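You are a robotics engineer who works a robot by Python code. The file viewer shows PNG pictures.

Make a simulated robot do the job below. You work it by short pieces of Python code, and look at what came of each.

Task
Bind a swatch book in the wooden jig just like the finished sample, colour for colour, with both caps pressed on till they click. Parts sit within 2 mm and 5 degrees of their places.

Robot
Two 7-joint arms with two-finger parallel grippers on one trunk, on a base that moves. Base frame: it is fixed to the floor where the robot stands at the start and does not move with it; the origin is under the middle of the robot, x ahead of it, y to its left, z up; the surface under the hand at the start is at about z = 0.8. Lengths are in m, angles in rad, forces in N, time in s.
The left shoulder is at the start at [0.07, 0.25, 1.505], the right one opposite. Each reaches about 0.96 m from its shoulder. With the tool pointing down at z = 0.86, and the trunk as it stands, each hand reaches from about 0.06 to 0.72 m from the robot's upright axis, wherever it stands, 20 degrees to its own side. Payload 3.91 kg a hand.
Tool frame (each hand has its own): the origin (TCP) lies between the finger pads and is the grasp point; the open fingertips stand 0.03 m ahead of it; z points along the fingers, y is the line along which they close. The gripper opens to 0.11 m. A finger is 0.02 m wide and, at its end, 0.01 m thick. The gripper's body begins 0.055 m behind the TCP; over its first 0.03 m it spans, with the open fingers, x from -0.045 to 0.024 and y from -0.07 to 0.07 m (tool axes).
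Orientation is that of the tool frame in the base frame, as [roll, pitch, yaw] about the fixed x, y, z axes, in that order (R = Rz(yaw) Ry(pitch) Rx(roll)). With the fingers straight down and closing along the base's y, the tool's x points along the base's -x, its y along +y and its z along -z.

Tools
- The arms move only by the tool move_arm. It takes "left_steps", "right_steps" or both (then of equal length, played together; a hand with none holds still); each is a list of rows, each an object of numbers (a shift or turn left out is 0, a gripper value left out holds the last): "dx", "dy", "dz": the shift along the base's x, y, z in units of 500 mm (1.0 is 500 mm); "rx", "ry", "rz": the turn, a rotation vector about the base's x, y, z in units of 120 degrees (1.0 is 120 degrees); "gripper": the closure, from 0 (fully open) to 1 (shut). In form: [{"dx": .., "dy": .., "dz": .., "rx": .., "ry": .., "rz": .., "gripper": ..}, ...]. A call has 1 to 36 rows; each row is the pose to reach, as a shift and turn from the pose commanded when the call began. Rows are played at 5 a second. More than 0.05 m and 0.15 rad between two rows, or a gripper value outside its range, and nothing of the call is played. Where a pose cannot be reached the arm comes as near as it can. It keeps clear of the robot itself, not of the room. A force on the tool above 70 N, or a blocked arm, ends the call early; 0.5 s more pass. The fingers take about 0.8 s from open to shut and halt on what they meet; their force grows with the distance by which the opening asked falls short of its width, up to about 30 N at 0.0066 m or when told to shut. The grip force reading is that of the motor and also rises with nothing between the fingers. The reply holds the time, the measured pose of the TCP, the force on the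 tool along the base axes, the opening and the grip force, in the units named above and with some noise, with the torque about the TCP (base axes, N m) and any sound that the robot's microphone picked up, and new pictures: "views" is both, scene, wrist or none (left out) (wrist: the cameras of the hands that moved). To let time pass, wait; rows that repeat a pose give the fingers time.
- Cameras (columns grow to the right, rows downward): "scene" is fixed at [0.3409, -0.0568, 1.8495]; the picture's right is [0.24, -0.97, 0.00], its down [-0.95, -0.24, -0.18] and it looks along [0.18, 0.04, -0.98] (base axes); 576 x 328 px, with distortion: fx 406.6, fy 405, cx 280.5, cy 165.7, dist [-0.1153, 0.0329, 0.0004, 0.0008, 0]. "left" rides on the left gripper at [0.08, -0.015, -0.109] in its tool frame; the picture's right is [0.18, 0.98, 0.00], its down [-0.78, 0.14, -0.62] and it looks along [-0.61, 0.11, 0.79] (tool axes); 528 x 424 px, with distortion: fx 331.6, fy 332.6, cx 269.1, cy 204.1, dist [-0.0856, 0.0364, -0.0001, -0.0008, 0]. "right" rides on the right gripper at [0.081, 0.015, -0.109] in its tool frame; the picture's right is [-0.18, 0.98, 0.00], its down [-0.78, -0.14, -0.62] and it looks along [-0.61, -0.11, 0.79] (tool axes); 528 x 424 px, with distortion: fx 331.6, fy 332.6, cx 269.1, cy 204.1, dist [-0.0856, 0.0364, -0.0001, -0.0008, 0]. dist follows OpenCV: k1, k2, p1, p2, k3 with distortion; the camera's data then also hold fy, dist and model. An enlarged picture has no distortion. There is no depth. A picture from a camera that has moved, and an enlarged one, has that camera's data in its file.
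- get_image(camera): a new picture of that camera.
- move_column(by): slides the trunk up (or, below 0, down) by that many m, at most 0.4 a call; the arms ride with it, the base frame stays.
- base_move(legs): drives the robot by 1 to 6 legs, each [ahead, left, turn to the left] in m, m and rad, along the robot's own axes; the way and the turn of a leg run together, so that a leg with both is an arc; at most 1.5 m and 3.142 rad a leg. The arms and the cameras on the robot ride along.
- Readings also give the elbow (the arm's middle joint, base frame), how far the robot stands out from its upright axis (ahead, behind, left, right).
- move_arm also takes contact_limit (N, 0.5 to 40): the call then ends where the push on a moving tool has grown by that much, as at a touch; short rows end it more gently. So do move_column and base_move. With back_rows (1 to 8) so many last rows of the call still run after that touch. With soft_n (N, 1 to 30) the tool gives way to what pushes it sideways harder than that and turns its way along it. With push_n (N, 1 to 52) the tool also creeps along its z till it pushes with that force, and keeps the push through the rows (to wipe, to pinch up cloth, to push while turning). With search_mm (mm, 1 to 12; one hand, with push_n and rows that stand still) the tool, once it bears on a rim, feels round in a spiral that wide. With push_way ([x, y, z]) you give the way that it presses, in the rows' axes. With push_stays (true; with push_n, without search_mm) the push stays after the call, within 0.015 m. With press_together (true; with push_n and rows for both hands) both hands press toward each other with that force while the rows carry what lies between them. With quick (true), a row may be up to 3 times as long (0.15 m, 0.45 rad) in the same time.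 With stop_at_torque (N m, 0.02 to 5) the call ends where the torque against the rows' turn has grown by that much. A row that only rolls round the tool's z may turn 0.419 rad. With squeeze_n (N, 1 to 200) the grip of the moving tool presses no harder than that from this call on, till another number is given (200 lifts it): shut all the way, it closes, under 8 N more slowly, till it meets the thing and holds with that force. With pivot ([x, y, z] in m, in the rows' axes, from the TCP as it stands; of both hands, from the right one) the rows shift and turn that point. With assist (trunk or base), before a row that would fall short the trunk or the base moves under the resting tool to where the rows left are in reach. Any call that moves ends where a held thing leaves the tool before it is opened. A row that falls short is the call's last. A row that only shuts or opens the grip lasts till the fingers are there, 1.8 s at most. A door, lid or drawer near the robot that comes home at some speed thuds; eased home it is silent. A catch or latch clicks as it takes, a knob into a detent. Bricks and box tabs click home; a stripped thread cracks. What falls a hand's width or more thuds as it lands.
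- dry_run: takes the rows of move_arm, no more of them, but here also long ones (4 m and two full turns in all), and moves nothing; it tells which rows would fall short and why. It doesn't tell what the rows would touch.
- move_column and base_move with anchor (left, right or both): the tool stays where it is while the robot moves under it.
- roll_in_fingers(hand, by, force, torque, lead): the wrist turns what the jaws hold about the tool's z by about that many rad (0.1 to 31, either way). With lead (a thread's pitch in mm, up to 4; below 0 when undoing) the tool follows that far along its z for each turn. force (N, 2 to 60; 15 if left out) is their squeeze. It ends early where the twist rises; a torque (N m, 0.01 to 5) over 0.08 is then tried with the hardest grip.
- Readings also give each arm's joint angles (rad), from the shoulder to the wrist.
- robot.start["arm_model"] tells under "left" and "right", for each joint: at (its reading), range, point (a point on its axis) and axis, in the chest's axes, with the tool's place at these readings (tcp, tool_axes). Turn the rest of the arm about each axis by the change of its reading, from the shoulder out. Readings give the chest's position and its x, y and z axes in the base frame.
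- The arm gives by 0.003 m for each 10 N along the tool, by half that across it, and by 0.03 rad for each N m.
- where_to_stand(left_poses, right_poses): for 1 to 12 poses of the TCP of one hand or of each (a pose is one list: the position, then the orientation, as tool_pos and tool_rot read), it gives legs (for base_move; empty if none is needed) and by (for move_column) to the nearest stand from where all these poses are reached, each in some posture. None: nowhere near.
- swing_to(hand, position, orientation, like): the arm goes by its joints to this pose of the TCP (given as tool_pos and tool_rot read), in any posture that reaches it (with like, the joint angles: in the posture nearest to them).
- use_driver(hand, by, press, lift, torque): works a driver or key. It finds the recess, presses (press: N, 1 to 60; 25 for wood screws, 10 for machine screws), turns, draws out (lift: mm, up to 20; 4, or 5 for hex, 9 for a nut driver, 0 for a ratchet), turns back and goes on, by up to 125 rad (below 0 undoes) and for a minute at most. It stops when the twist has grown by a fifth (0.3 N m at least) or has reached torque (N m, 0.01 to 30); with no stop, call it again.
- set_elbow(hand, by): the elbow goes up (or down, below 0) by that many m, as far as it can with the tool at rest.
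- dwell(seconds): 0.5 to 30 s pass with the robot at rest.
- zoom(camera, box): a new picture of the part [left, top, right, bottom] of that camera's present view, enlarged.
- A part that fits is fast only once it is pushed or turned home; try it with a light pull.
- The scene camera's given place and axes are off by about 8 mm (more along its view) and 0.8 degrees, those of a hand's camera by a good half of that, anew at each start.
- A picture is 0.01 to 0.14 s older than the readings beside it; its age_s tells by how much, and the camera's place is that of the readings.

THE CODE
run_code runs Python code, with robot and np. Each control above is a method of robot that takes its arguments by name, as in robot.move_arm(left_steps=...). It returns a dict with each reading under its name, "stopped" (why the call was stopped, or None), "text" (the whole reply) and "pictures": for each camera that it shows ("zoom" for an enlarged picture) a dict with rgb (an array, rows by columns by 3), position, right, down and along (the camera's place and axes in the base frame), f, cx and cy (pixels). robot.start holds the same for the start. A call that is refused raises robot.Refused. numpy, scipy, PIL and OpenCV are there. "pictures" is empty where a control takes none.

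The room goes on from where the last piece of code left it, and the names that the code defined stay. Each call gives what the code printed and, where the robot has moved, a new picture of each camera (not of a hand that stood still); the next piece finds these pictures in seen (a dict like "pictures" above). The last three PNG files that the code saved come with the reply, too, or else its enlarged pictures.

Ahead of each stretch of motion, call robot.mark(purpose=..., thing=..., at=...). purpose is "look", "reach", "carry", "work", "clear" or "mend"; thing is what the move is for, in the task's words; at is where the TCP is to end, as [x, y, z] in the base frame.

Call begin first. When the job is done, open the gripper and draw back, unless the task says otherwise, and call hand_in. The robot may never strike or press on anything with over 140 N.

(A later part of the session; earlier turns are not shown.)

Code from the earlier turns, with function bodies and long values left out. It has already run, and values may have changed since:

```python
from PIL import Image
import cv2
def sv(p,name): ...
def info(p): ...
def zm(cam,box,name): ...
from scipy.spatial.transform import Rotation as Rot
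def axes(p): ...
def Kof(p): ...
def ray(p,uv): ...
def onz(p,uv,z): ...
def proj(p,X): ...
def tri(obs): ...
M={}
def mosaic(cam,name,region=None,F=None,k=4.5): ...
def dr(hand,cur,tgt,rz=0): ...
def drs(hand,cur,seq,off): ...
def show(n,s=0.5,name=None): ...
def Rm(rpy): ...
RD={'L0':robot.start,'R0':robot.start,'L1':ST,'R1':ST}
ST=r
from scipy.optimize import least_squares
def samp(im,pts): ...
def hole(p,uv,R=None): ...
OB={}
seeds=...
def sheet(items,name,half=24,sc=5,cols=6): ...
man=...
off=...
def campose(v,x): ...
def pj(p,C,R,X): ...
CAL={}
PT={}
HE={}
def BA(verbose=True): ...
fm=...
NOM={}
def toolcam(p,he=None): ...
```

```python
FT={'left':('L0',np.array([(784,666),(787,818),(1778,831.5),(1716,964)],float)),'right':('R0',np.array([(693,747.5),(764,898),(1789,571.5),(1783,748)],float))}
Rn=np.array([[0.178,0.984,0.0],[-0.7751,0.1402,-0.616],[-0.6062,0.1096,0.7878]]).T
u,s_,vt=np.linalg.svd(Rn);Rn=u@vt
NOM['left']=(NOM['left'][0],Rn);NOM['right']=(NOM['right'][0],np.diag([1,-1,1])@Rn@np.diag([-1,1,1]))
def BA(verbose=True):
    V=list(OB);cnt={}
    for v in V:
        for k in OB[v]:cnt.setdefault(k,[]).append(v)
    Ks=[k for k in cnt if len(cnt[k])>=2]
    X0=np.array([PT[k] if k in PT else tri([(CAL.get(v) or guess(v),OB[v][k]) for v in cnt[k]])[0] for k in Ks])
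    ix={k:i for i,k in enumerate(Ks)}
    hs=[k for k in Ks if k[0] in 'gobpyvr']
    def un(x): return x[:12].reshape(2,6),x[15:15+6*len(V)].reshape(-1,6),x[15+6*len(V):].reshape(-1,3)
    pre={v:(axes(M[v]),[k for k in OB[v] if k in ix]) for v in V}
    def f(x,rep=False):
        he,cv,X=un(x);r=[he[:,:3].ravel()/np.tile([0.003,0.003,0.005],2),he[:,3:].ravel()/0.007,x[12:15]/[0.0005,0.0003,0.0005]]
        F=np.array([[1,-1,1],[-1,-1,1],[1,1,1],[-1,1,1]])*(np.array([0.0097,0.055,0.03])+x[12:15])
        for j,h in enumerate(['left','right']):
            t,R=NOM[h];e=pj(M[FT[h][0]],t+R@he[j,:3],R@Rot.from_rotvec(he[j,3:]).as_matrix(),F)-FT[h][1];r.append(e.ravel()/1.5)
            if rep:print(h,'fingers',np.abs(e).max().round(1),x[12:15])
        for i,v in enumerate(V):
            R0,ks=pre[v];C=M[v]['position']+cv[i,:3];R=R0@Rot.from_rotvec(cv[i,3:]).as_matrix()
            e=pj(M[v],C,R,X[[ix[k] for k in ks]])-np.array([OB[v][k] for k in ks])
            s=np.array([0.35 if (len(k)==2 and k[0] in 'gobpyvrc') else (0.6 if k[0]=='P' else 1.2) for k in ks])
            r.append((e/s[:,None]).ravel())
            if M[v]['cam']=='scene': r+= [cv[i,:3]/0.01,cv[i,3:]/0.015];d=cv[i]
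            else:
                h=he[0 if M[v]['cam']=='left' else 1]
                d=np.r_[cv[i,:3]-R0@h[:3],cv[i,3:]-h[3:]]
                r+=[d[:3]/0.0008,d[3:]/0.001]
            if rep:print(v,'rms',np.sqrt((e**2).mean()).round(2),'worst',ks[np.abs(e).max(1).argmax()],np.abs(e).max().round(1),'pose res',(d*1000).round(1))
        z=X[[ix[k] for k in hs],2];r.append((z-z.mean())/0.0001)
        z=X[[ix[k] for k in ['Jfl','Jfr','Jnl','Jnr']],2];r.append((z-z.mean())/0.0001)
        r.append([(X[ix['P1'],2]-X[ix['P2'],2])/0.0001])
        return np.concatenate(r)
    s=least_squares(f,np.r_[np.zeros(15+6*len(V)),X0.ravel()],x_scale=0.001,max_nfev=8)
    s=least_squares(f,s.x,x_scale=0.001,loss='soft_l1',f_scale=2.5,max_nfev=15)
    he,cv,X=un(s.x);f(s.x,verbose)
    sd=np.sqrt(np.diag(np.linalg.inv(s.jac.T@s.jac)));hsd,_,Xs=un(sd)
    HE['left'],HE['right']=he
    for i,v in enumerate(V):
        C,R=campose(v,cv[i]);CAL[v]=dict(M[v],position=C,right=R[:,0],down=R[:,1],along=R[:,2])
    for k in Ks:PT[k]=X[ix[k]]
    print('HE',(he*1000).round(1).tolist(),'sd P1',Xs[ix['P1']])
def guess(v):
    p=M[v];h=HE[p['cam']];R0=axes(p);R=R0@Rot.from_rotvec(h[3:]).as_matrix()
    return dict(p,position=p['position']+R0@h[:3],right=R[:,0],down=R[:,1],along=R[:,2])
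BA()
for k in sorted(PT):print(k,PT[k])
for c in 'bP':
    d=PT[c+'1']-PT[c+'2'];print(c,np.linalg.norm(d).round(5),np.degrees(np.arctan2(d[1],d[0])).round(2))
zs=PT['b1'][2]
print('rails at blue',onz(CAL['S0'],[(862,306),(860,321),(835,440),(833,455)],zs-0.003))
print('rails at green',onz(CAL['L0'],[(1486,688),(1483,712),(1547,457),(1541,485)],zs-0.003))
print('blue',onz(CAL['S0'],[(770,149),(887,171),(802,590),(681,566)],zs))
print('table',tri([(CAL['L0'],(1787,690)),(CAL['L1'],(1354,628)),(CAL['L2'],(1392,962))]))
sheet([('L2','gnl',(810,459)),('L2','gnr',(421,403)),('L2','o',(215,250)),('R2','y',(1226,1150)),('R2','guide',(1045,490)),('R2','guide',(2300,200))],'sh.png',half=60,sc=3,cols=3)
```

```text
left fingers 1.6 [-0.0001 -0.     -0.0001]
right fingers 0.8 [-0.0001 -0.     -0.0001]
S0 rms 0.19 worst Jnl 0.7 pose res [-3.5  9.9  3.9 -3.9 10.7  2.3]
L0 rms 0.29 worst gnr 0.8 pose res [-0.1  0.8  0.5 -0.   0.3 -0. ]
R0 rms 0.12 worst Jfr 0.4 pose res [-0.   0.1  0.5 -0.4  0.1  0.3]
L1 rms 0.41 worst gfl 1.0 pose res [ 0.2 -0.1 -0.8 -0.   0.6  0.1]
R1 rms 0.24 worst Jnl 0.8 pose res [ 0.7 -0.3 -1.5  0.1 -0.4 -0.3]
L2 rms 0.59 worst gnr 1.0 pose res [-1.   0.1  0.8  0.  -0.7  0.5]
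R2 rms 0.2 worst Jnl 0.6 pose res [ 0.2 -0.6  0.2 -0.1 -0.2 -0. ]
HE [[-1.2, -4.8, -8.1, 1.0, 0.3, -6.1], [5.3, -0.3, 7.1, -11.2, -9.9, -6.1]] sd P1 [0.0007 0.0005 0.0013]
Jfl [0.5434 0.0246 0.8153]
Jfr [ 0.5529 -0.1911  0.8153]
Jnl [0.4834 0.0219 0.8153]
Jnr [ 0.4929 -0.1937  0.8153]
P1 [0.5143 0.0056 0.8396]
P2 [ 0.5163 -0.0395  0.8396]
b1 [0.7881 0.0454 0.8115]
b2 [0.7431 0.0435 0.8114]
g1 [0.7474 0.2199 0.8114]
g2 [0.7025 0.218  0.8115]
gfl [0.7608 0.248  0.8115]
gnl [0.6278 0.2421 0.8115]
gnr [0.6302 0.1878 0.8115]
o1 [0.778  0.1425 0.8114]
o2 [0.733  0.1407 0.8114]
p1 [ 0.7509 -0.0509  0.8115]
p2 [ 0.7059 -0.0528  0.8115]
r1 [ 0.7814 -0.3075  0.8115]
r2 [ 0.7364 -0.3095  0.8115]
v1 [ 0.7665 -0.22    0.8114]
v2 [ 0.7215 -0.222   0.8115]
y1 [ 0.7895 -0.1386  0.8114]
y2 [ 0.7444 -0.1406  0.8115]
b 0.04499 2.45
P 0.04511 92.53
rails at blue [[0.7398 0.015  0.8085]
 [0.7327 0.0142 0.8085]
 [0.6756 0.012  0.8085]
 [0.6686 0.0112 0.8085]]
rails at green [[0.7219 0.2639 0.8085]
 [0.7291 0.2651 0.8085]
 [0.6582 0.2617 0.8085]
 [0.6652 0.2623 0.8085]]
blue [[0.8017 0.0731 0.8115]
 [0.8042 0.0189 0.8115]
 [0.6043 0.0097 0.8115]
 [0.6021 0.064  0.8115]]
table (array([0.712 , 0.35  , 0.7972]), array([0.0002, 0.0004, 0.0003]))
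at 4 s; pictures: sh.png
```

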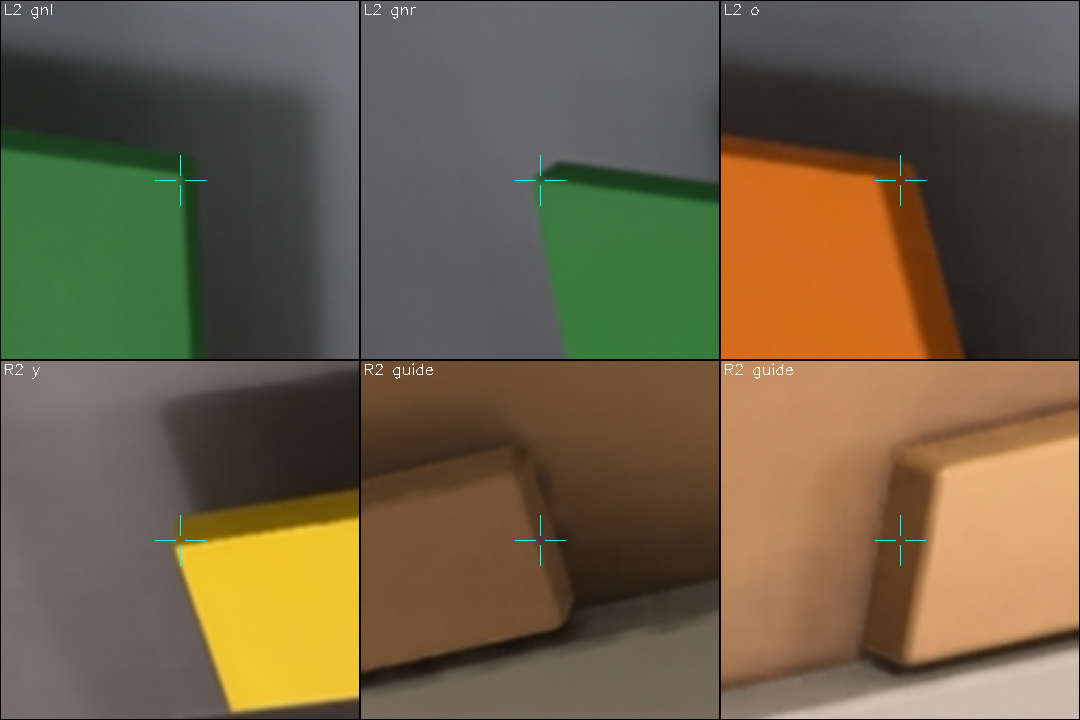

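```python
X=onz(CAL['L2'],(419.3,402.3),zs);print([ (t,proj(CAL['L2'],X-[0,0,t]).round(1)) for t in (0.0025,0.003,0.0035)],'seen (427,396.7)')
def toolpose(p):
    tc=toolcam(p);R=axes(p)@axes(tc).T
    return p['position']-R@tc['position'],R
def Rdown(yaw): return Rot.from_euler('z',yaw,degrees=True).as_matrix()@np.diag([-1.,1,-1])
CMD={'right':[toolpose(CAL['R2'])[0],Rm(ST['right_tool_rot']),0.0],'left':[toolpose(CAL['L2'])[0],Rm(ST['left_tool_rot']),0.0]}
print(CMD)
def plan(hand,wps,v=0.04,w=0.125,blend=0.02,nmin=2):
    """wps: list of (pos,R or yaw or None,grip or None); flowing path, eased at both ends"""
    p0,R0,g0=CMD[hand];Q=[np.r_[0,0,0,0,0,0,g0]]
    for pos,R,g in wps:
        q=Q[-1].copy();q[:3]=np.array(pos)-p0
        if R is not None:q[3:6]=Rot.from_matrix((Rdown(R) if np.isscalar(R) else R)@R0.T).as_rotvec()
        if g is not None:q[6]=g
        Q.append(q)
    Q=np.array(Q);D=np.diff(Q,axis=0)
    seg=np.maximum(np.maximum(np.linalg.norm(D[:,:3],axis=1)/v,np.linalg.norm(D[:,3:6],axis=1)/w),1e-3)
    s=np.r_[0,np.cumsum(seg)];T=s[-1]
    def at(u):
        if u<0:return 2*Q[0]-at(-u)
        if u>T:return 2*Q[-1]-at(2*T-u)
        return np.array([np.interp(u,s,Q[:,j]) for j in range(7)])
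    b=min(blend/v,seg[0],seg[-1])
    n=nmin
    while True:
        sp=np.minimum(1,np.minimum(np.arange(1,n+1)/2.5,np.arange(n,0,-1)/3.0))
        if sp.sum()>=T:break
        n+=1
    us=np.cumsum(sp)/sp.sum()*T
    P=[np.mean([at(u+d) for d in np.linspace(-b,b,9)],0) for u in us];P[-1]=Q[-1]
    return np.array(P)
def rows(P): return [dict(dx=q[0]/.5,dy=q[1]/.5,dz=q[2]/.5,rx=q[3]/(2*np.pi/3),ry=q[4]/(2*np.pi/3),rz=q[5]/(2*np.pi/3),gripper=float(np.clip(q[6],0,1))) for q in np.array(P).tolist()]
def rep(r,hands):
    print('t',r['time'],'stopped:',r['stopped'],[l for l in r['text'].split('\n') if not l.startswith(('left_','right_','time','chest','stands','robot x','trunk'))])
    for h in hands:print(' ',h,r[h+'_tool_pos'],r[h+'_tool_rot'],'F',r[h+'_contact_force'],'T',r[h+'_ft_torque'],'w',r[h+'_width'],r[h+'_finger_force'],'elbow',r[h+'_elbow'],'q',r[h+'_joint angles'])
def run(PP,**kw):
    global ST
    n=max(len(P) for P in PP.values());a={}
    for h,P in PP.items():a[h+'_steps']=rows(list(P)+[P[-1]]*(n-len(P)))
    r=robot.move_arm(**a,**kw);ST=r
    for h,P in PP.items():
        q=P[-1]
        if r['stopped'] or 'push_n' in kw or 'soft_n' in kw: CMD[h]=[np.array(r[h+'_tool_pos']),Rm(r[h+'_tool_rot']),q[6]]
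        else: CMD[h]=[CMD[h][0]+q[:3],Rot.from_rotvec(q[3:6]).as_matrix()@CMD[h][1],q[6]]
    rep(r,PP);print('  cmd',[CMD[h][0] for h in PP],'chest z',r['chest position'][2]);return r
def dry(h,P): print(len(P),'rows;',robot.dry_run(**{h+'_steps':rows(P)})['text'])
def gw(w): return 1-w/0.11
def grip_pt(c,fromend):
    d=PT[c+'1']-PT[c+'2'];d/=np.linalg.norm(d)
    return PT[c+'1']-d*(fromend-0.015),np.degrees(np.arctan2(d[1],d[0]))
g,yaw=grip_pt('b',0.050);print(g,yaw)
dry('right',plan('right',[([g[0],g[1],0.875],yaw,gw(0.068)),([g[0],g[1],0.836],None,None)]))
```

```text
[(0.0025, array([427.2, 396.8])), (0.003, array([428.8, 395.8])), (0.0035, array([430.3, 394.7]))] seen (427,396.7)
{'right': [array([ 0.4891, -0.1409,  0.9236]), array([[-1.    ,  0.0006, -0.002 ],
       [ 0.0006,  1.    , -0.0006],
       [ 0.002 , -0.0006, -1.    ]]), 0.0], 'left': [array([0.6312, 0.312 , 0.9148]), array([[-1.    , -0.0006, -0.003 ],
       [-0.0006,  1.    ,  0.0004],
       [ 0.003 ,  0.0004, -1.    ]]), 0.0]}
[0.7531 0.0439 0.8115] 2.4473785759418787
11 rows; right hand would fall short: row 10, 11 (row 10: the arm is stretched; short by 0.004 m and 0.0 rad; the last pose is in reach with the trunk moved by -0.05 m; with assist the robot looks for a place from which the rows are in reach)
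at 4 s; pictures: scene
```

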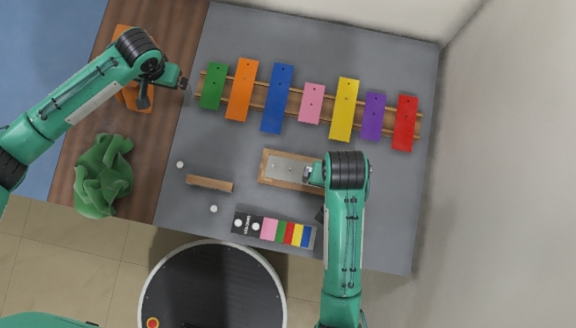

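```python
robot.mark(purpose='reach',thing='blue strip',at=[float(g[0]),float(g[1]),0.837])
run({'right':plan('right',[([g[0],g[1],0.905],yaw,gw(0.068))])})
r=robot.move_column(by=-0.04);ST=r;rep(r,['left','right'])
for h in CMD:CMD[h][0]=CMD[h][0]-[0,0,0.04]
def snap(h,n,s=0.5):
    mosaic(h,n);RD[n]=ST;M[n]['cmd']=[np.copy(c) for c in CMD[h]]
    if s:show(n,s)
snap('right','R3')
```

```text
t 7.3 stopped: None ["right joints allow a turn about the tool's z of: [2.793, -3.316]"]
  right [0.7534, 0.0441, 0.9075] [-3.141, 0.0, -3.101] F [1.0, -0.7, 0.6] T [-0.02, 0.0, 0.02] w 0.0671 0.1 elbow [0.3968, -0.0606, 1.1369] q [0.944, -0.145, -0.342, 0.578, 0.19, -1.513, 0.267]
  cmd [array([0.7531, 0.0439, 0.905 ])] chest z 1.3551
t 8.5 stopped: None []
  left [0.6314, 0.3127, 0.8767] [-3.142, -0.003, -3.141] F [-0.9, 0.1, 0.1] T [0.0, -0.01, -0.03] w 0.1103 0.0 elbow [0.3278, 0.531, 1.0585] q [0.761, 0.449, -0.902, 1.398, 0.827, -1.635, 0.674]
  right [0.7526, 0.0444, 0.8658] [-3.141, 0.0, -3.101] F [0.5, -0.6, -0.3] T [0.0, 0.04, -0.01] w 0.0671 0.1 elbow [0.396, -0.0636, 1.0964] q [0.941, -0.143, -0.34, 0.586, 0.188, -1.517, 0.267]
at 8 s; pictures: scene, right, left, R3s.png
```

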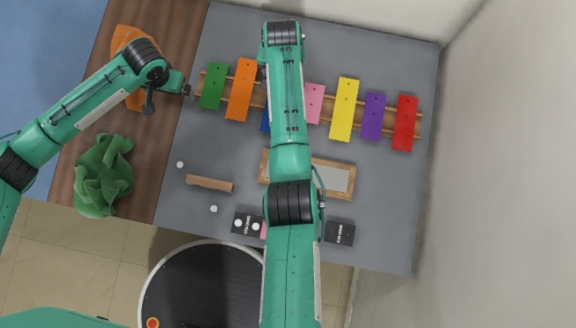

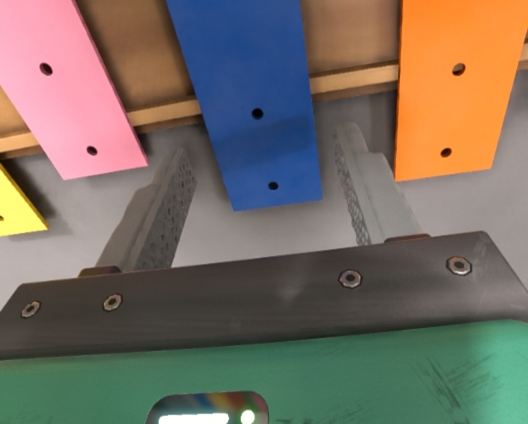

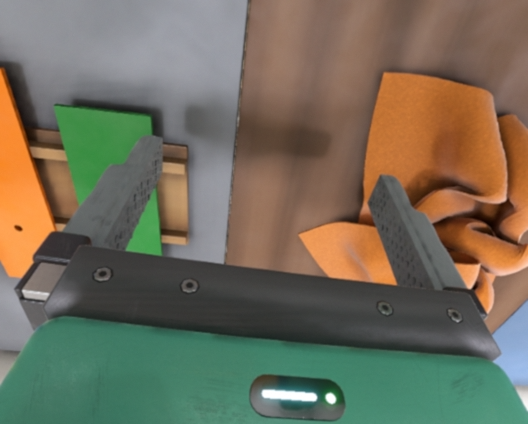

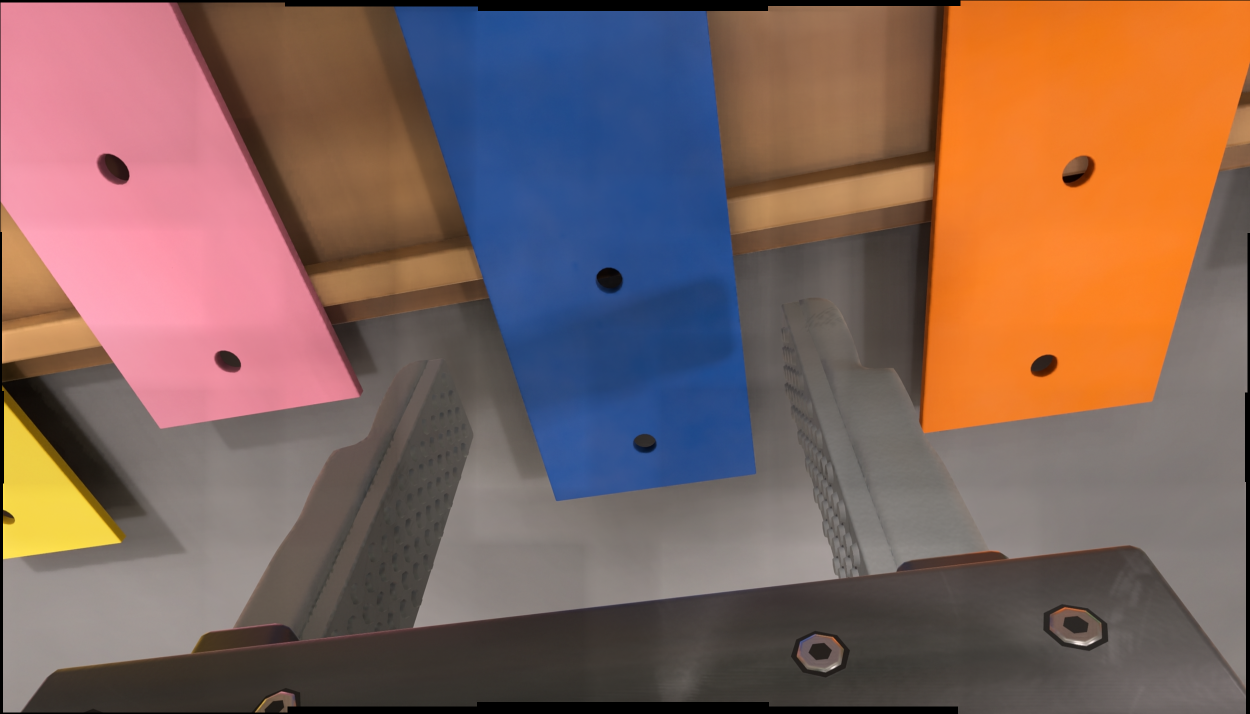

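```python
def addholes(v,ks):
    G=guess(v);OB.setdefault(v,{})
    for k in ks:
        uv=proj(G,PT[k]);a=np.linspace(0,6.28,16)
        R=np.linalg.norm(proj(G,PT[k]+0.003*np.c_[np.cos(a),np.sin(a),0*a])-uv,axis=1).max()
        c,q=hole(M[v],uv,R=R*1.5+8);OB[v][k]=c;print(v,k,(c-uv).round(1),q)
addholes('R3',['p1','p2','b1','b2','o1','o2'])
BA()
def tp(v):
    p,R=toolpose(CAL[v]);e=Rot.from_matrix(R@np.diag([-1.,1,-1])).as_euler('xyz',degrees=True);print(v,'tool',p,'rpy deg',e.round(2));return p,R
tp('R3');print(grip_pt('b',0.05))
print('rail edge',onz(CAL['R3'],[(1465,468),(960,548)],PT['b1'][2]-0.0025))
print('hole dia',np.linalg.norm(np.diff(onz(CAL['R3'],[OB['R3']['b2']+[-26.5,0],OB['R3']['b2']+[26.5,0]],PT['b1'][2]),axis=0)))
```

```text
R3 p1 [-2.1  1. ] (38.2, 57.1, 0.16, 48)
R3 p2 [-4.7 -3.5] (47.8, 75.1, 0.18, 47)
R3 b1 [5.  2.4] (38.1, 46.8, 0.2, 46)
R3 b2 [ 5.1 -1.1] (51.0, 54.4, 0.22, 46)
R3 o1 [12.6  1.1] (39.8, 57.6, 0.22, 46)
R3 o2 [14.6 -3. ] (52.4, 74.1, 0.2, 45)
left fingers 1.6 [-0.0001 -0.     -0.0001]
right fingers 1.0 [-0.0001 -0.     -0.0001]
S0 rms 0.2 worst Jnl 0.8 pose res [-3.1  9.2  3.6 -4.1  9.8  2.2]
L0 rms 0.29 worst gnl 0.8 pose res [-0.3  0.9  0.6 -0.   0.3 -0. ]
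R0 rms 0.14 worst Jfr 0.5 pose res [ 0.   0.3  0.6 -0.6  0.3  0.3]
L1 rms 0.42 worst gfl 1.0 pose res [ 0.1 -0.1 -0.7  0.   0.7  0.1]
R1 rms 0.23 worst Jnl 0.8 pose res [ 0.7 -0.1 -1.3 -0.1 -0.4 -0.4]
L2 rms 0.61 worst gnr 0.9 pose res [-1.2  0.   1.  -0.  -0.7  0.5]
R2 rms 0.21 worst Jnl 0.6 pose res [ 0.2 -0.5  0.5 -0.2 -0.1 -0.1]
R3 rms 0.07 worst b2 0.1 pose res [ 0.3 -0.6 -0.9  0.4 -0.2  0. ]
HE [[-1.1, -4.8, -8.2, 0.9, -0.1, -6.1], [5.3, -0.2, 7.1, -10.7, -9.5, -6.2]] sd P1 [0.0006 0.0005 0.0012]
R3 tool [0.7525 0.0448 0.8661] rpy deg [-0.14 -0.08  2.25]
(array([0.7526, 0.0441, 0.8121]), np.float64(2.4446649811592134))
rail edge [[0.7369 0.0715 0.8096]
 [0.7383 0.0149 0.8096]]
hole dia 0.005875481835991615
at 8 s; pictures: none, as the robot has not moved
```

```python
def corr(h,v,pos,R=None):
    """command that brings the really seen tool pose of view v to pos,R"""
    p,Rt=toolpose(CAL[v]);c=M[v]['cmd']
    Rc=None if R is None else (Rdown(R) if np.isscalar(R) else R)@Rt.T@c[1]
    return c[0]+np.array(pos)-p,Rc
def withgrip(P,g,n=1):
    q=P[-1].copy();q[6]=g;return np.vstack([P]+[q]*n)
g,yaw=grip_pt('b',0.050)
pos,Rc=corr('right','R3',g+[0,0,0.0299-0.0025-0.0017],yaw)
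run({'right':withgrip(plan('right',[(pos,Rc,None)],v=0.015),1.0)},squeeze_n=20)
snap('right','R4')
```

```text
t 10.5 stopped: None ["right joints allow a turn about the tool's z of: [2.793, -3.316]"]
  right [0.7538, 0.0438, 0.8371] [3.134, -0.002, -3.093] F [0.6, 0.4, 1.7] T [-0.03, -0.01, 0.02] w 0.0544 17.5 elbow [0.4016, -0.0581, 1.1082] q [0.97, -0.159, -0.333, 0.445, 0.195, -1.412, 0.239]
  cmd [array([0.7532, 0.0432, 0.8367])] chest z 1.3151
at 11 s; pictures: scene, right, R4s.png
```

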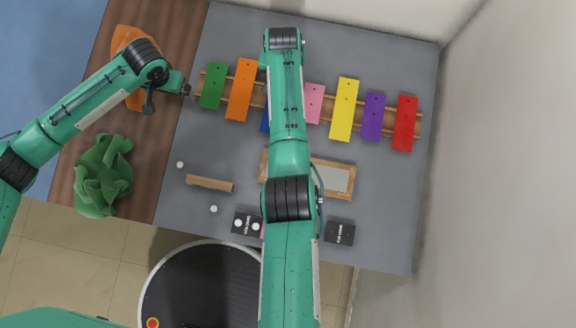

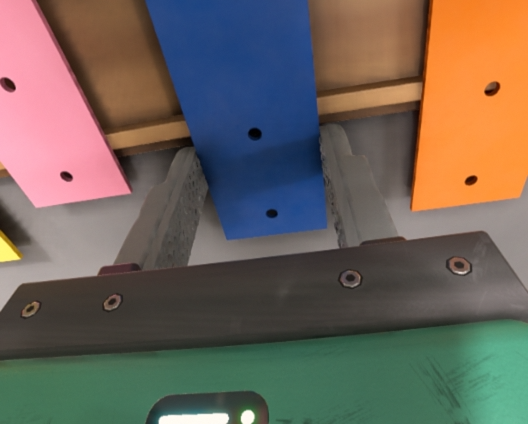

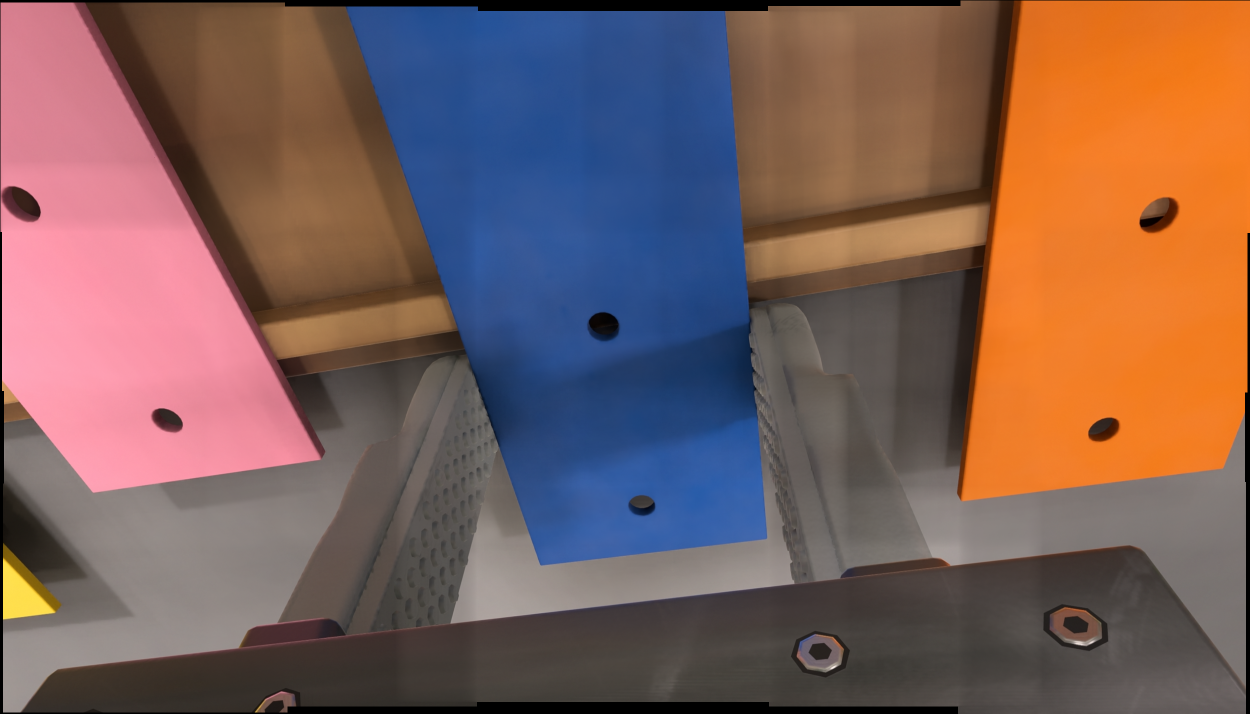

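```python
addholes('R4',['p1','o1','o2'])
OB['R4']['p2']=hole(M['R4'],proj(guess('R4'),PT['p2']),R=62)[0];del OB['R4']['p2']
OB['R4'].update(ofl=(2446,937),pfr=(187,984));OB['R3'].update(ofl=(2306,803),pfr=(322,856))
BA(False);p,R=tp('R4')
def inhand(v,seed1,seed2,z=None,verbose=True):
    """holes of the held part in the tool frame; depth from their 45 mm pitch unless given"""
    tc=toolcam(M[v]);c1,q1=hole(M[v],seed1,R=50);c2,q2=hole(M[v],seed2,R=56)
    D=np.linalg.norm(PT['o1']-PT['o2']);H=onz(tc,[c1,c2],0.026);k=D/np.linalg.norm(H[0]-H[1])
    zz=tc['position'][2]+k*(0.026-tc['position'][2])
    H=onz(tc,[c1,c2],zz if z is None else z)
    if verbose:print('holes px',c1.round(1),c2.round(1),q1,q2,'z from pitch',round(zz,4),'\n',H)
    return H,c1,c2
print('strip top under TCP',p[2]-PT['b1'][2])
H,c1,c2=inhand('R4',(1283,1010),(1207,651))
def place_pose(H,ztop):
    """tool pose that puts the held holes H over the posts with the part's top at ztop"""
    d=PT['P1']-PT['P2'];h=Rdown(0)@(H[0]-H[1])
    yaw=np.degrees(np.arctan2(d[1],d[0])-np.arctan2(h[1],h[0]))
    m=(PT['P1']+PT['P2'])/2;m[2]=ztop
    return m-Rdown(yaw)@H.mean(0),yaw
pp,yw=place_pose(H,0.858);print(pp,yw)
c=CMD['right'][0]
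P=plan('right',[(c+[-0.002,0,0.03],None,None),(c+[-0.03,-0.01,0.055],yaw+12,None),(pp+[0.075,0.008,0],yw,None)])
dry('right',P)
robot.mark(purpose='carry',thing='blue strip',at=[float(pp[0]),float(pp[1]),0.846])
run({'right':P});snap('right','R5')
```

```text
R4 p1 [5.9 4. ] (41.6, 66.9, 0.23, 48)
R4 o1 [-1.   1.9] (42.6, 67.0, 0.16, 42)
R4 o2 [-2.3  4.5] (58.9, 88.2, 0.23, 44)
HE [[-1.2, -4.9, -8.2, 0.7, 0.1, -6.3], [5.2, -0.3, 7.1, -11.0, -9.5, -6.0]] sd P1 [0.0006 0.0004 0.0011]
R4 tool [0.7542 0.0436 0.8379] rpy deg [0.27 0.13 2.78]
strip top under TCP 0.025918678327543243
holes px [1283.5 1010.5] [1206.8  653.2] (40.7, 54.0, 0.2, 45) (57.3, 64.2, 0.26, 45) z from pitch 0.026 
 [[-0.0322 -0.0006  0.026 ]
 [ 0.0128 -0.0001  0.026 ]]
[ 0.5155 -0.0265  0.884 ] 93.24194039938526
16 rows; every row is in reach
t 14.8 stopped: None ["right joints allow a turn about the tool's z of: [2.443, -2.269]"]
  right [0.5918, -0.0186, 0.8841] [3.14, 0.002, -1.517] F [0.0, -0.5, 0.2] T [0.02, 0.03, 0.02] w 0.0544 17.4 elbow [0.2886, -0.2213, 0.9935] q [0.569, 0.267, -0.641, 1.527, 0.546, -1.834, -0.998]
  cmd [array([ 0.5905, -0.0185,  0.884 ])] chest z 1.3143
at 15 s; pictures: scene, right, R5s.png
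```

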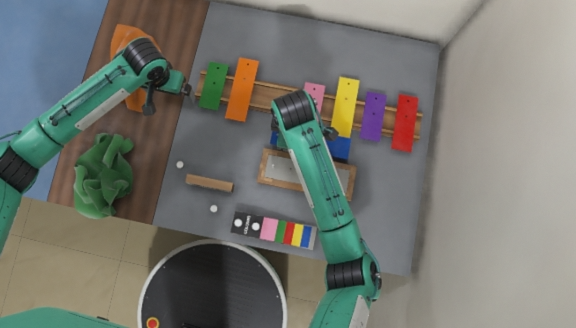

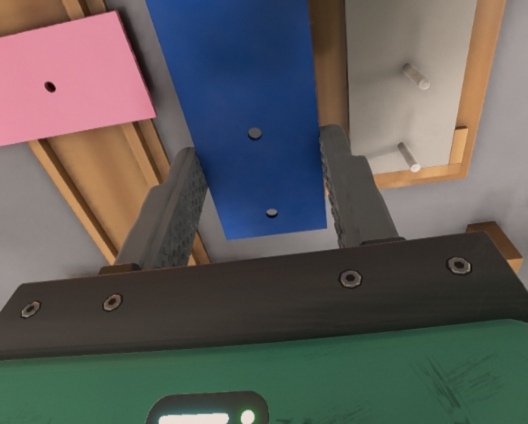

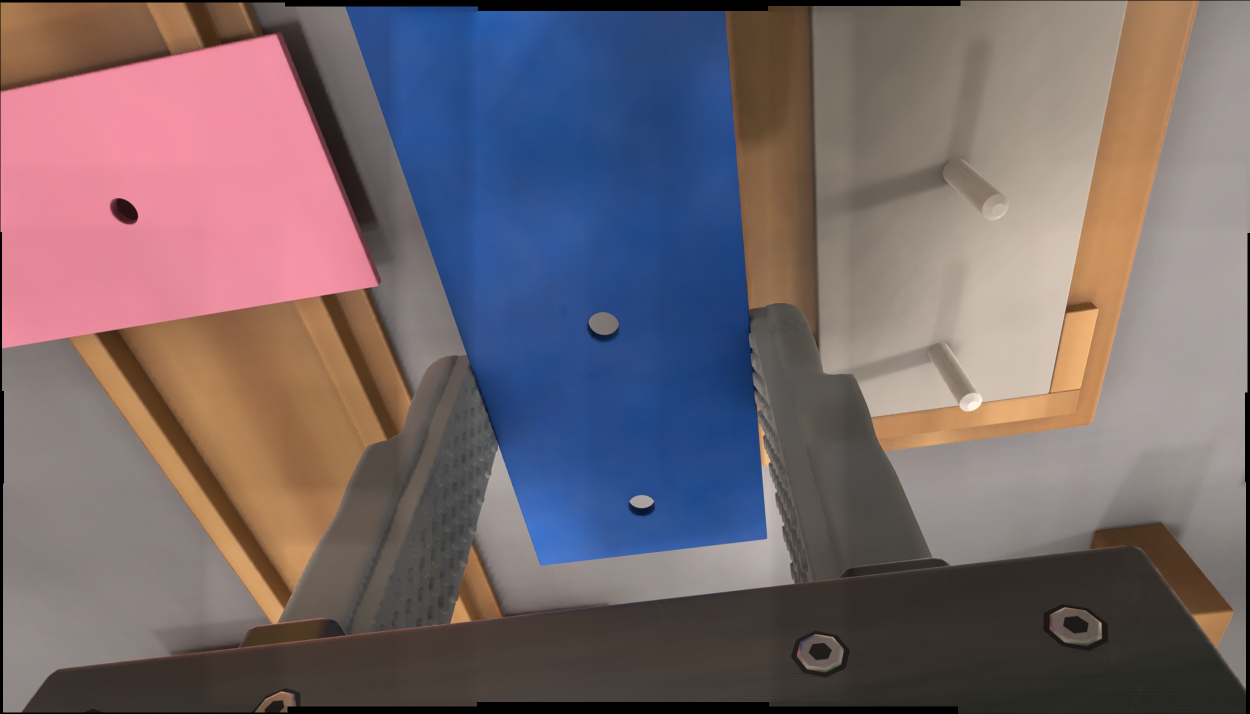

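```python
addholes('R5',['p2'])
G=guess('R5')
print(proj(G,[PT['P1'],PT['P2'],PT['Jnl']]))
it=[('R5','P1',(1941,804)),('R5','P2',(1989,413)),('R5','Jnl',(2098,785)),('R5','pnr',(553,66)),('R5','pnl',(753,573)),('R1','pnr',(1563,807)),('R1','pnl',(1759,773)),('S0','pnr',(1032,530)),('S0','pnl',(911,507)),('L0','pnr',(38,158)),('L0','pnl',(301,197)),('R5','Sg',(2466,1216))]
sheet(it,'sh.png',half=40,sc=3)
```

```text
R5 p2 [24.3 18.2] (41.6, 63.8, 0.15, 47)
[[1930.3377  788.1852]
 [1978.1014  391.5203]
 [2090.5879  771.2589]]
at 15 s; pictures: sh.png
```

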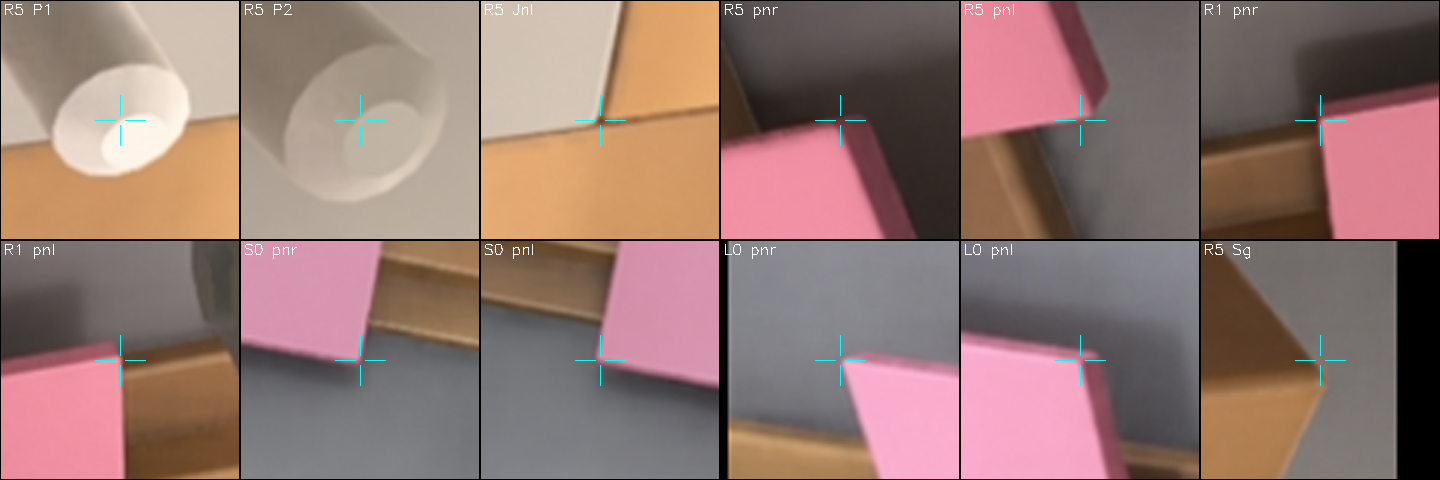

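```python
o=[(.3,0),(2,1),(-.7,1.7),(.3,0),(3.3,-.7),(0,0),(.3,-1),(-.3,-.3),(-.3,0),(.3,0),(.3,0)]
for (v,k,uv),d in zip(it,o):OB[v][k]=np.array(uv)+d
BA();p,R=tp('R5');tp('R4');tp('R3')
for k in ['P1','P2','Jnl','o1']:print(k,PT[k])
H,c1,c2=inhand('R5',c1,c2)
print(place_pose(H,0.858))
print('post dia',np.linalg.norm(np.diff(onz(CAL['R5'],[(1941+(52-120)/3,804+(130-120)/3),(1941+(190-120)/3,804+(110-120)/3)],PT['P1'][2]),axis=0)))
print('tip',[(t,proj(CAL['R5'],PT['P1']+[0,0,t]).round(1)) for t in (0.001,0.0015,0.002,0.0025)],'seen',(1941+15/3,804+22/3))
```

```text
left fingers 1.6 [-0.      0.0003 -0.    ]
right fingers 0.8 [-0.      0.0003 -0.    ]
S0 rms 0.33 worst Jnl 1.1 pose res [-2.9  9.7  4.2 -4.9  9.8  2.3]
L0 rms 0.38 worst pnl 0.8 pose res [-0.1  1.   0.6  0.1  0.5 -0. ]
R0 rms 0.13 worst Jfr 0.4 pose res [ 0.1  0.5  0.5 -0.7  0.4  0.2]
L1 rms 0.42 worst gfl 1.0 pose res [ 0.1  0.1 -0.7 -0.   0.7  0.1]
R1 rms 0.25 worst Jnl 1.1 pose res [ 0.7  0.1 -1.4 -0.1 -0.5 -0.5]
L2 rms 0.62 worst gnr 0.9 pose res [-1.3  0.2  1.  -0.  -0.7  0.6]
R2 rms 0.18 worst Jnl 0.4 pose res [ 0.2 -0.2  0.4 -0.1 -0.1 -0. ]
R3 rms 0.23 worst ofl 0.9 pose res [ 0.2 -0.4 -1.   0.5 -0.3 -0.3]
R4 rms 0.26 worst ofl 0.8 pose res [-0.8 -0.1  0.2  0.1  0.2  0.8]
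R5 rms 0.33 worst Jnl 0.6 pose res [ 0.8 -1.3  0.   0.4 -0.1 -0.2]
HE [[-1.2, -4.6, -9.3, 1.9, 0.4, -6.0], [5.3, -0.0, 6.0, -10.1, -9.4, -6.0]] sd P1 [0.0005 0.0004 0.001 ]
R5 tool [ 0.5921 -0.0185  0.8838] rpy deg [ 0.17 -0.03 93.08]
R4 tool [0.7537 0.0437 0.8379] rpy deg [0.27 0.13 2.78]
R3 tool [0.7523 0.045  0.866 ] rpy deg [-0.15 -0.07  2.26]
P1 [0.5135 0.006  0.8411]
P2 [ 0.5155 -0.039   0.8411]
Jnl [0.4828 0.0225 0.8166]
o1 [0.7767 0.1428 0.813 ]
holes px [1283.1 1011.6] [1206.5  652.8] (39.8, 53.7, 0.27, 29) (61.6, 65.8, 0.43, 33) z from pitch 0.0244 
 [[-0.0312 -0.0005  0.0244]
 [ 0.0137  0.0001  0.0244]]
(array([ 0.5148, -0.0253,  0.8824]), np.float64(93.28999486520578))
post dia 0.005114287321967797
tip [(0.001, array([1944.3,  808.9])), (0.0015, array([1945.8,  811.2])), (0.002, array([1947.3,  813.6])), (0.0025, array([1948.9,  816. ]))] seen (1946.0, 811.3333333333334)
at 15 s; pictures: none, as the robot has not moved
```

```python
def hole(p,uv,R=30):
    uv=np.array(uv,float);o=np.maximum(0,(uv-3*R).astype(int));im=p['rgb'][o[1]:o[1]+int(6*R),o[0]:o[0]+int(6*R)].astype(np.float32);uv=uv-o
    for it in range(3):
        a=np.linspace(0,2*np.pi,48,endpoint=False);rr=np.arange(0,R,0.25)
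        pts=uv+rr[None,:,None]*np.c_[np.cos(a),np.sin(a)][:,None,:]
        v=samp(im,pts);bg=np.median(v[:,-8:].reshape(-1,3),0)
        d=np.linalg.norm(v-bg,axis=2);E=[]
        for i in range(48):
            idx=np.where(d[i]>0.17*np.linalg.norm(bg))[0]
            if len(idx)==0 or idx[-1]>=len(rr)-2: continue
            j=idx[-1];lv=d[i,max(0,j-12):j+1].max()*0.5
            E.append(pts[i,np.where(d[i,:j+8]>lv)[0][-1]])
        E=np.array(E,np.float32)
        for _ in range(3):
            (cx,cy),(A,B),an=cv2.fitEllipse(E)
            c,s=np.cos(np.radians(an)),np.sin(np.radians(an));q=(E-[cx,cy])@np.array([[c,-s],[s,c]])
            e=(np.hypot(q[:,0]/(A/2),q[:,1]/(B/2))-1)*(A+B)/4
            E=E[np.abs(e)<max(0.5,2.5*np.median(np.abs(e))*1.48)]
        uv=np.array([cx,cy])
    return uv+o,(round(A,1),round(B,1),round(float(e.std()),2),len(E))
inhand('R4',c1,c2)
H,c1,c2=inhand('R5',c1,c2)
ztip=PT['P1'][2]+0.0015
pp,yw=place_pose(H,ztip+0.0025+0.0015);print(pp,yw)
pos,Rc=corr('right','R5',pp,yw)
run({'right':plan('right',[(pos+[0.004,0,0.008],Rc,None),(pos,None,None)],v=0.025,blend=0.005)})
snap('right','R6')
```

```text
holes px [1283.5 1010.5] [1206.7  653.1] (40.8, 53.8, 0.22, 46) (57.3, 64.0, 0.24, 45) z from pitch 0.025 
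 [[-0.0316 -0.0005  0.025 ]
 [ 0.0134  0.0001  0.025 ]]
holes px [1283.3 1010.8] [1206.4  653.9] (41.7, 54.0, 0.2, 42) (59.4, 64.4, 0.31, 46) z from pitch 0.0251 
 [[-0.0317 -0.0005  0.0251]
 [ 0.0133 -0.      0.0251]]
[ 0.5148 -0.0257  0.8717] 93.17892509705811
t 16.4 stopped: None ["right joints allow a turn about the tool's z of: [2.269, -2.443]"]
  right [0.5155, -0.0249, 0.8745] [-3.141, 0.0, -1.51] F [0.7, 0.2, -0.5] T [-0.01, 0.01, -0.02] w 0.0544 17.7 elbow [0.2337, -0.2534, 0.9711] q [0.414, 0.346, -0.651, 1.765, 0.538, -1.868, -0.92]
  cmd [array([ 0.5132, -0.0257,  0.8719])] chest z 1.3143
at 16 s; pictures: scene, right, R6s.png
```

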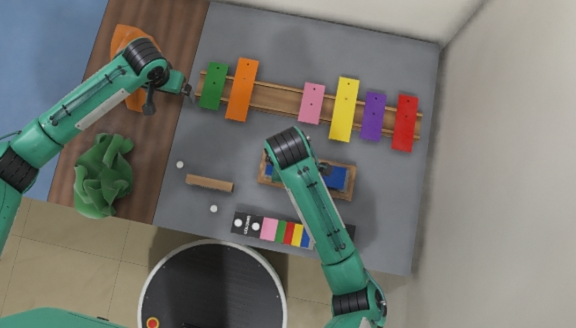

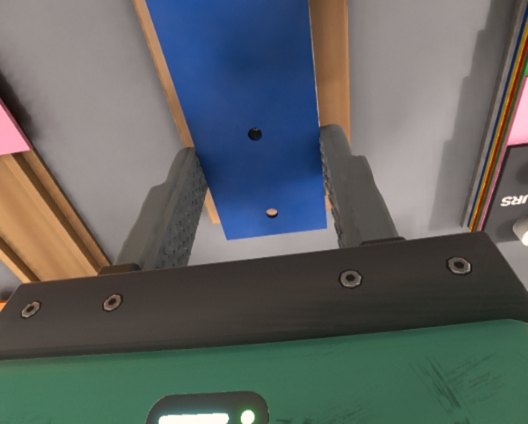

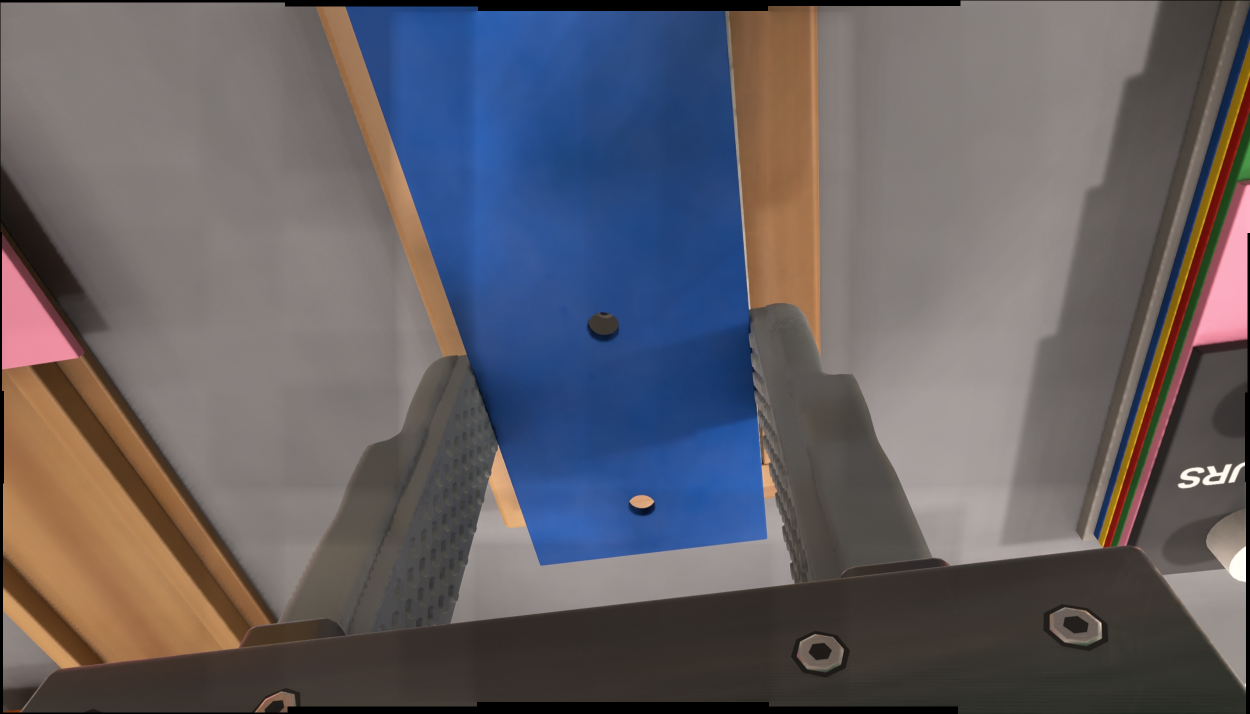

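```python
def JF():
    u=PT['P1']-PT['P2'];u[2]=0;u/=np.linalg.norm(u);w=np.array([u[1],-u[0],0]);o=PT['P1'].copy();o[2]=PT['Jnl'][2]
    return o,np.array([u,w,[0,0,1]])
def toJ(X):o,B=JF();return (np.array(X)-o)@B.T
def frJ(X):o,B=JF();return o+np.array(X)@B
for k in ['Jfl','Jnl','Jfr','Jnr']:print(k,toJ(PT[k]))
print('base fl',toJ(tri([(CAL['S0'],(707,673)),(CAL['R1'],(2062,388)),(CAL['R2'],(2458,682))])[0]))
print('base nl',toJ(tri([(CAL['S0'],(664,877)),(CAL['R5'],(2180,847))])[0]))
print('base fr',toJ(tri([(CAL['S0'],(1266,782)),(CAL['R1'],(1068,600)),(CAL['R2'],(985,948)),(CAL['R0'],(1542,504))])[0]))
def circ(c,r,n=40):a=np.linspace(0,2*np.pi,n);return np.array(c)+r*np.c_[np.cos(a),np.sin(a),0*a]
def overlay(cam,polys,box=None,sc=1,name='ov.png',ret=False):
    im=cam['rgb'];box=box or [0,0,im.shape[1],im.shape[0]]
    A=np.array([[sc,0,-sc*box[0]],[0,sc,-sc*box[1]]],float)
    t=cv2.warpAffine(im,A,(int((box[2]-box[0])*sc),int((box[3]-box[1])*sc)),flags=cv2.INTER_CUBIC)
    for X in polys:
        uv=(proj(cam,X)-box[:2])*sc
        for q in uv: cv2.circle(t,(int(q[0]*16),int(q[1]*16)),16,(0,255,255),-1,cv2.LINE_AA,4)
    if ret:return t
    Image.fromarray(t).save(name)
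def line(a,b,n=40):return np.linspace(a,b,n)
G=guess('R6');print(toolpose(G)[0],'pnl pred',proj(G,PT['pnl']))
polys=[circ(PT[k],0.0026) for k in ['P1','P2']]+[circ(PT[k]+[0,0,0.0015],0.0013,20) for k in ['P1','P2']]+[line(PT['Jnl'],PT['Jnr'],120),line(PT['Jnl'],PT['Jfl'],80),circ(PT['pnl'],0.0003,6)]
T=[overlay(G,polys,[x-60,y-60,x+60,y+60],4,ret=True) for x,y in [(1206,640),(1530,940),(1470,150),(160,710),(1020,1030),(1283,1000)]]
Image.fromarray(np.vstack([np.hstack(T[:3]),np.hstack(T[3:])])).save('ov.png')
```

```text
Jfl [0.0178 0.0299 0.    ]
Jnl [ 0.0178 -0.03    0.    ]
Jfr [-0.1979  0.03   -0.    ]
Jnr [-0.1979 -0.03   -0.    ]
base fl [ 0.0337  0.0453 -0.0048]
base nl [ 0.0338 -0.0462 -0.0054]
base fr [-0.214   0.0459 -0.0051]
[ 0.5149 -0.0236  0.8738] pnl pred [158.0232 703.6034]
at 16 s; pictures: ov.png
```

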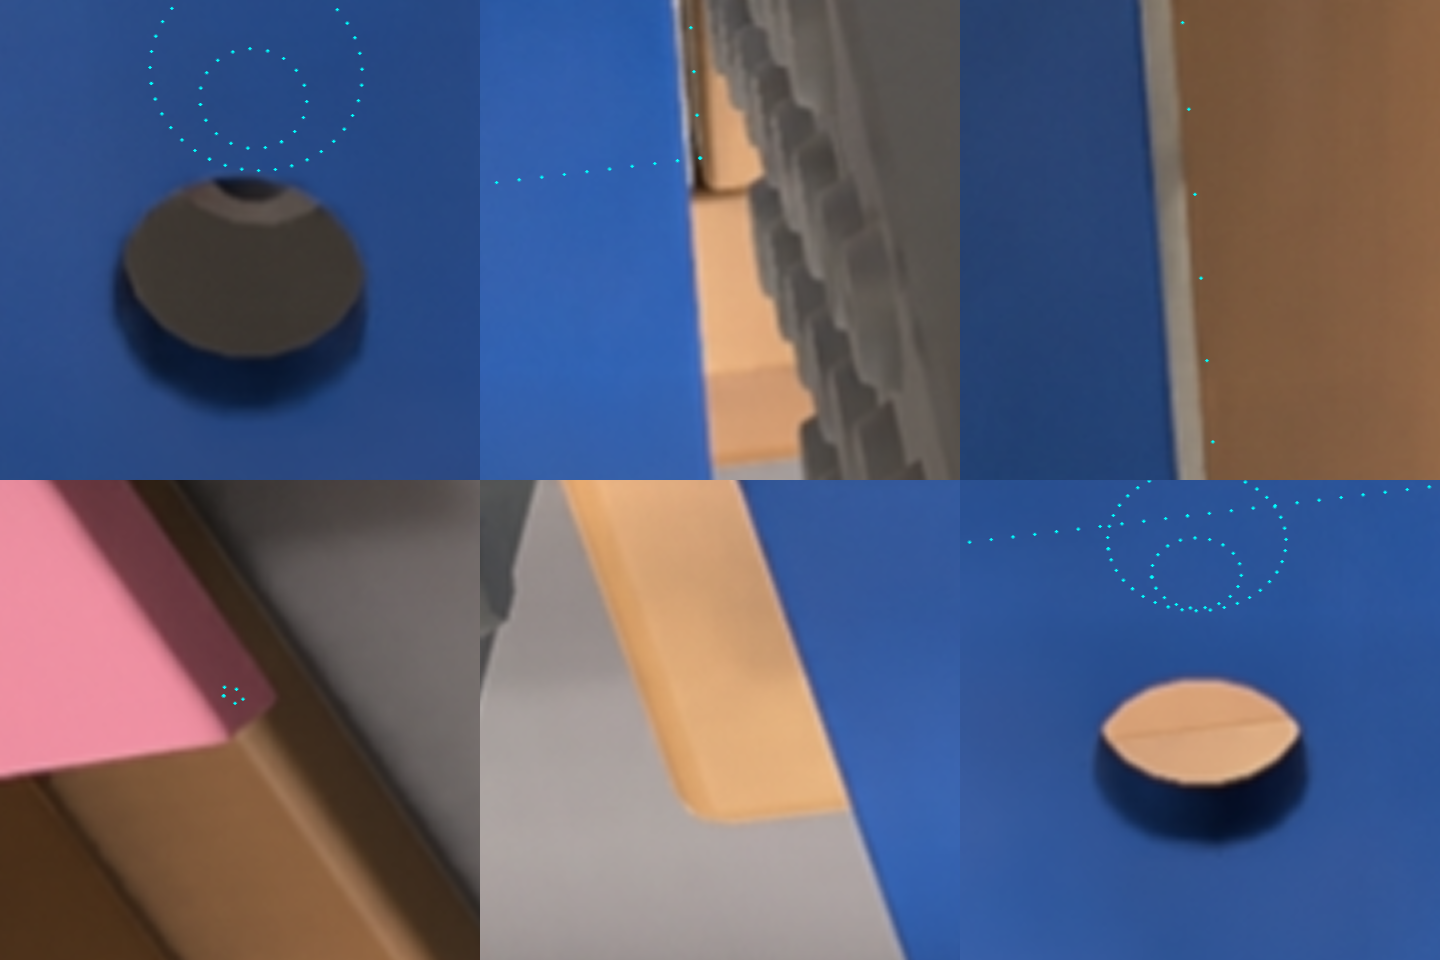

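```python
def pnp(v,obs,lines=()):
    G=guess(v);R0=axes(G);X=np.array([PT[k] if isinstance(k,str) else k for k,_ in obs]);U=np.array([u for _,u in obs],float)
    def f(x):
        C=G['position']+x[:3];R=R0@Rot.from_rotvec(x[3:]).as_matrix()
        r=[(pj(G,C,R,X)-U).ravel()/1.0]
        for a,b,u in lines:
            A,B=pj(G,C,R,np.array([a,b]));d=(B-A)/np.linalg.norm(B-A);r.append([d[0]*(u[1]-A[1])-d[1]*(u[0]-A[0])])
        return np.concatenate(r+[x[:3]/0.001,x[3:]/0.0007])
    s=least_squares(f,np.zeros(6),x_scale=0.001);x=s.x;R=R0@Rot.from_rotvec(x[3:]).as_matrix()
    CAL[v]=dict(G,position=G['position']+x[:3],right=R[:,0],down=R[:,1],along=R[:,2])
    print('pnp res',s.fun[:-6].round(1),'shift',(x*1000).round(1),'sd',(1000*np.sqrt(np.diag(np.linalg.inv(s.jac.T@s.jac))))[:3].round(2))
    return tp(v)
p,R=pnp('R6',[('P2',proj(G,PT['P2'])+[-.5,13.3]),('Jnl',(1524.2,927.8)),('pnl',(158,715))],[(PT['Jnl'],PT['Jnr'],(1410+(1189-960)/4,150))])
print('holes in jig frame mm',(toJ(p+H@R.T)*1000).round(2))
print('cmd',M['R6']['cmd'][0])
```

```text
pnp res [-0.2 -0.2  0.1  0.8  0.2 -0.7  0. ] shift [-0.2 -1.  -0.7  0.   0.1  0.5] sd [0.13 0.15 0.17]
R6 tool [ 0.5147 -0.0247  0.8731] rpy deg [-0.14 -0.02 93.51]
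holes in jig frame mm [[  1.02  -0.1   31.42]
 [-43.92   0.17  31.4 ]]
cmd [ 0.5132 -0.0257  0.8719]
at 16 s; pictures: none, as the robot has not moved
```

```python
def lower(h,v,H,zend,lim=6):
    p,R=toolpose(CAL[v]);pp,yw=place_pose(H,ztip+0.0025)
    pos,Rc=corr(h,v,pp,yw)
    pos[2]=min(pos[2],CMD[h][0][2]-0.001)
    end=corr(h,v,[pp[0],pp[1],zend])[0]
    return run({h:plan(h,[(pos,Rc,None),(end,None,None)],v=0.004,blend=0.0005)},contact_limit=lim)
zpl=PT['Jnl'][2]
lower('right','R6',H,zpl+0.0304)
snap('right','R7')
```

```text
t 18.5 stopped: None ["right joints allow a turn about the tool's z of: [2.443, -2.443]"]
  right [0.5138, -0.0273, 0.8501] [3.141, 0.002, -1.519] F [0.5, -0.1, 5.4] T [0.0, 0.0, 0.04] w 0.0544 17.0 elbow [0.2241, -0.2513, 0.9709] q [0.391, 0.347, -0.663, 1.723, 0.52, -1.806, -0.927]
  cmd [array([ 0.5132, -0.0267,  0.8458])] chest z 1.3159
at 19 s; pictures: scene, right, R7s.png
```

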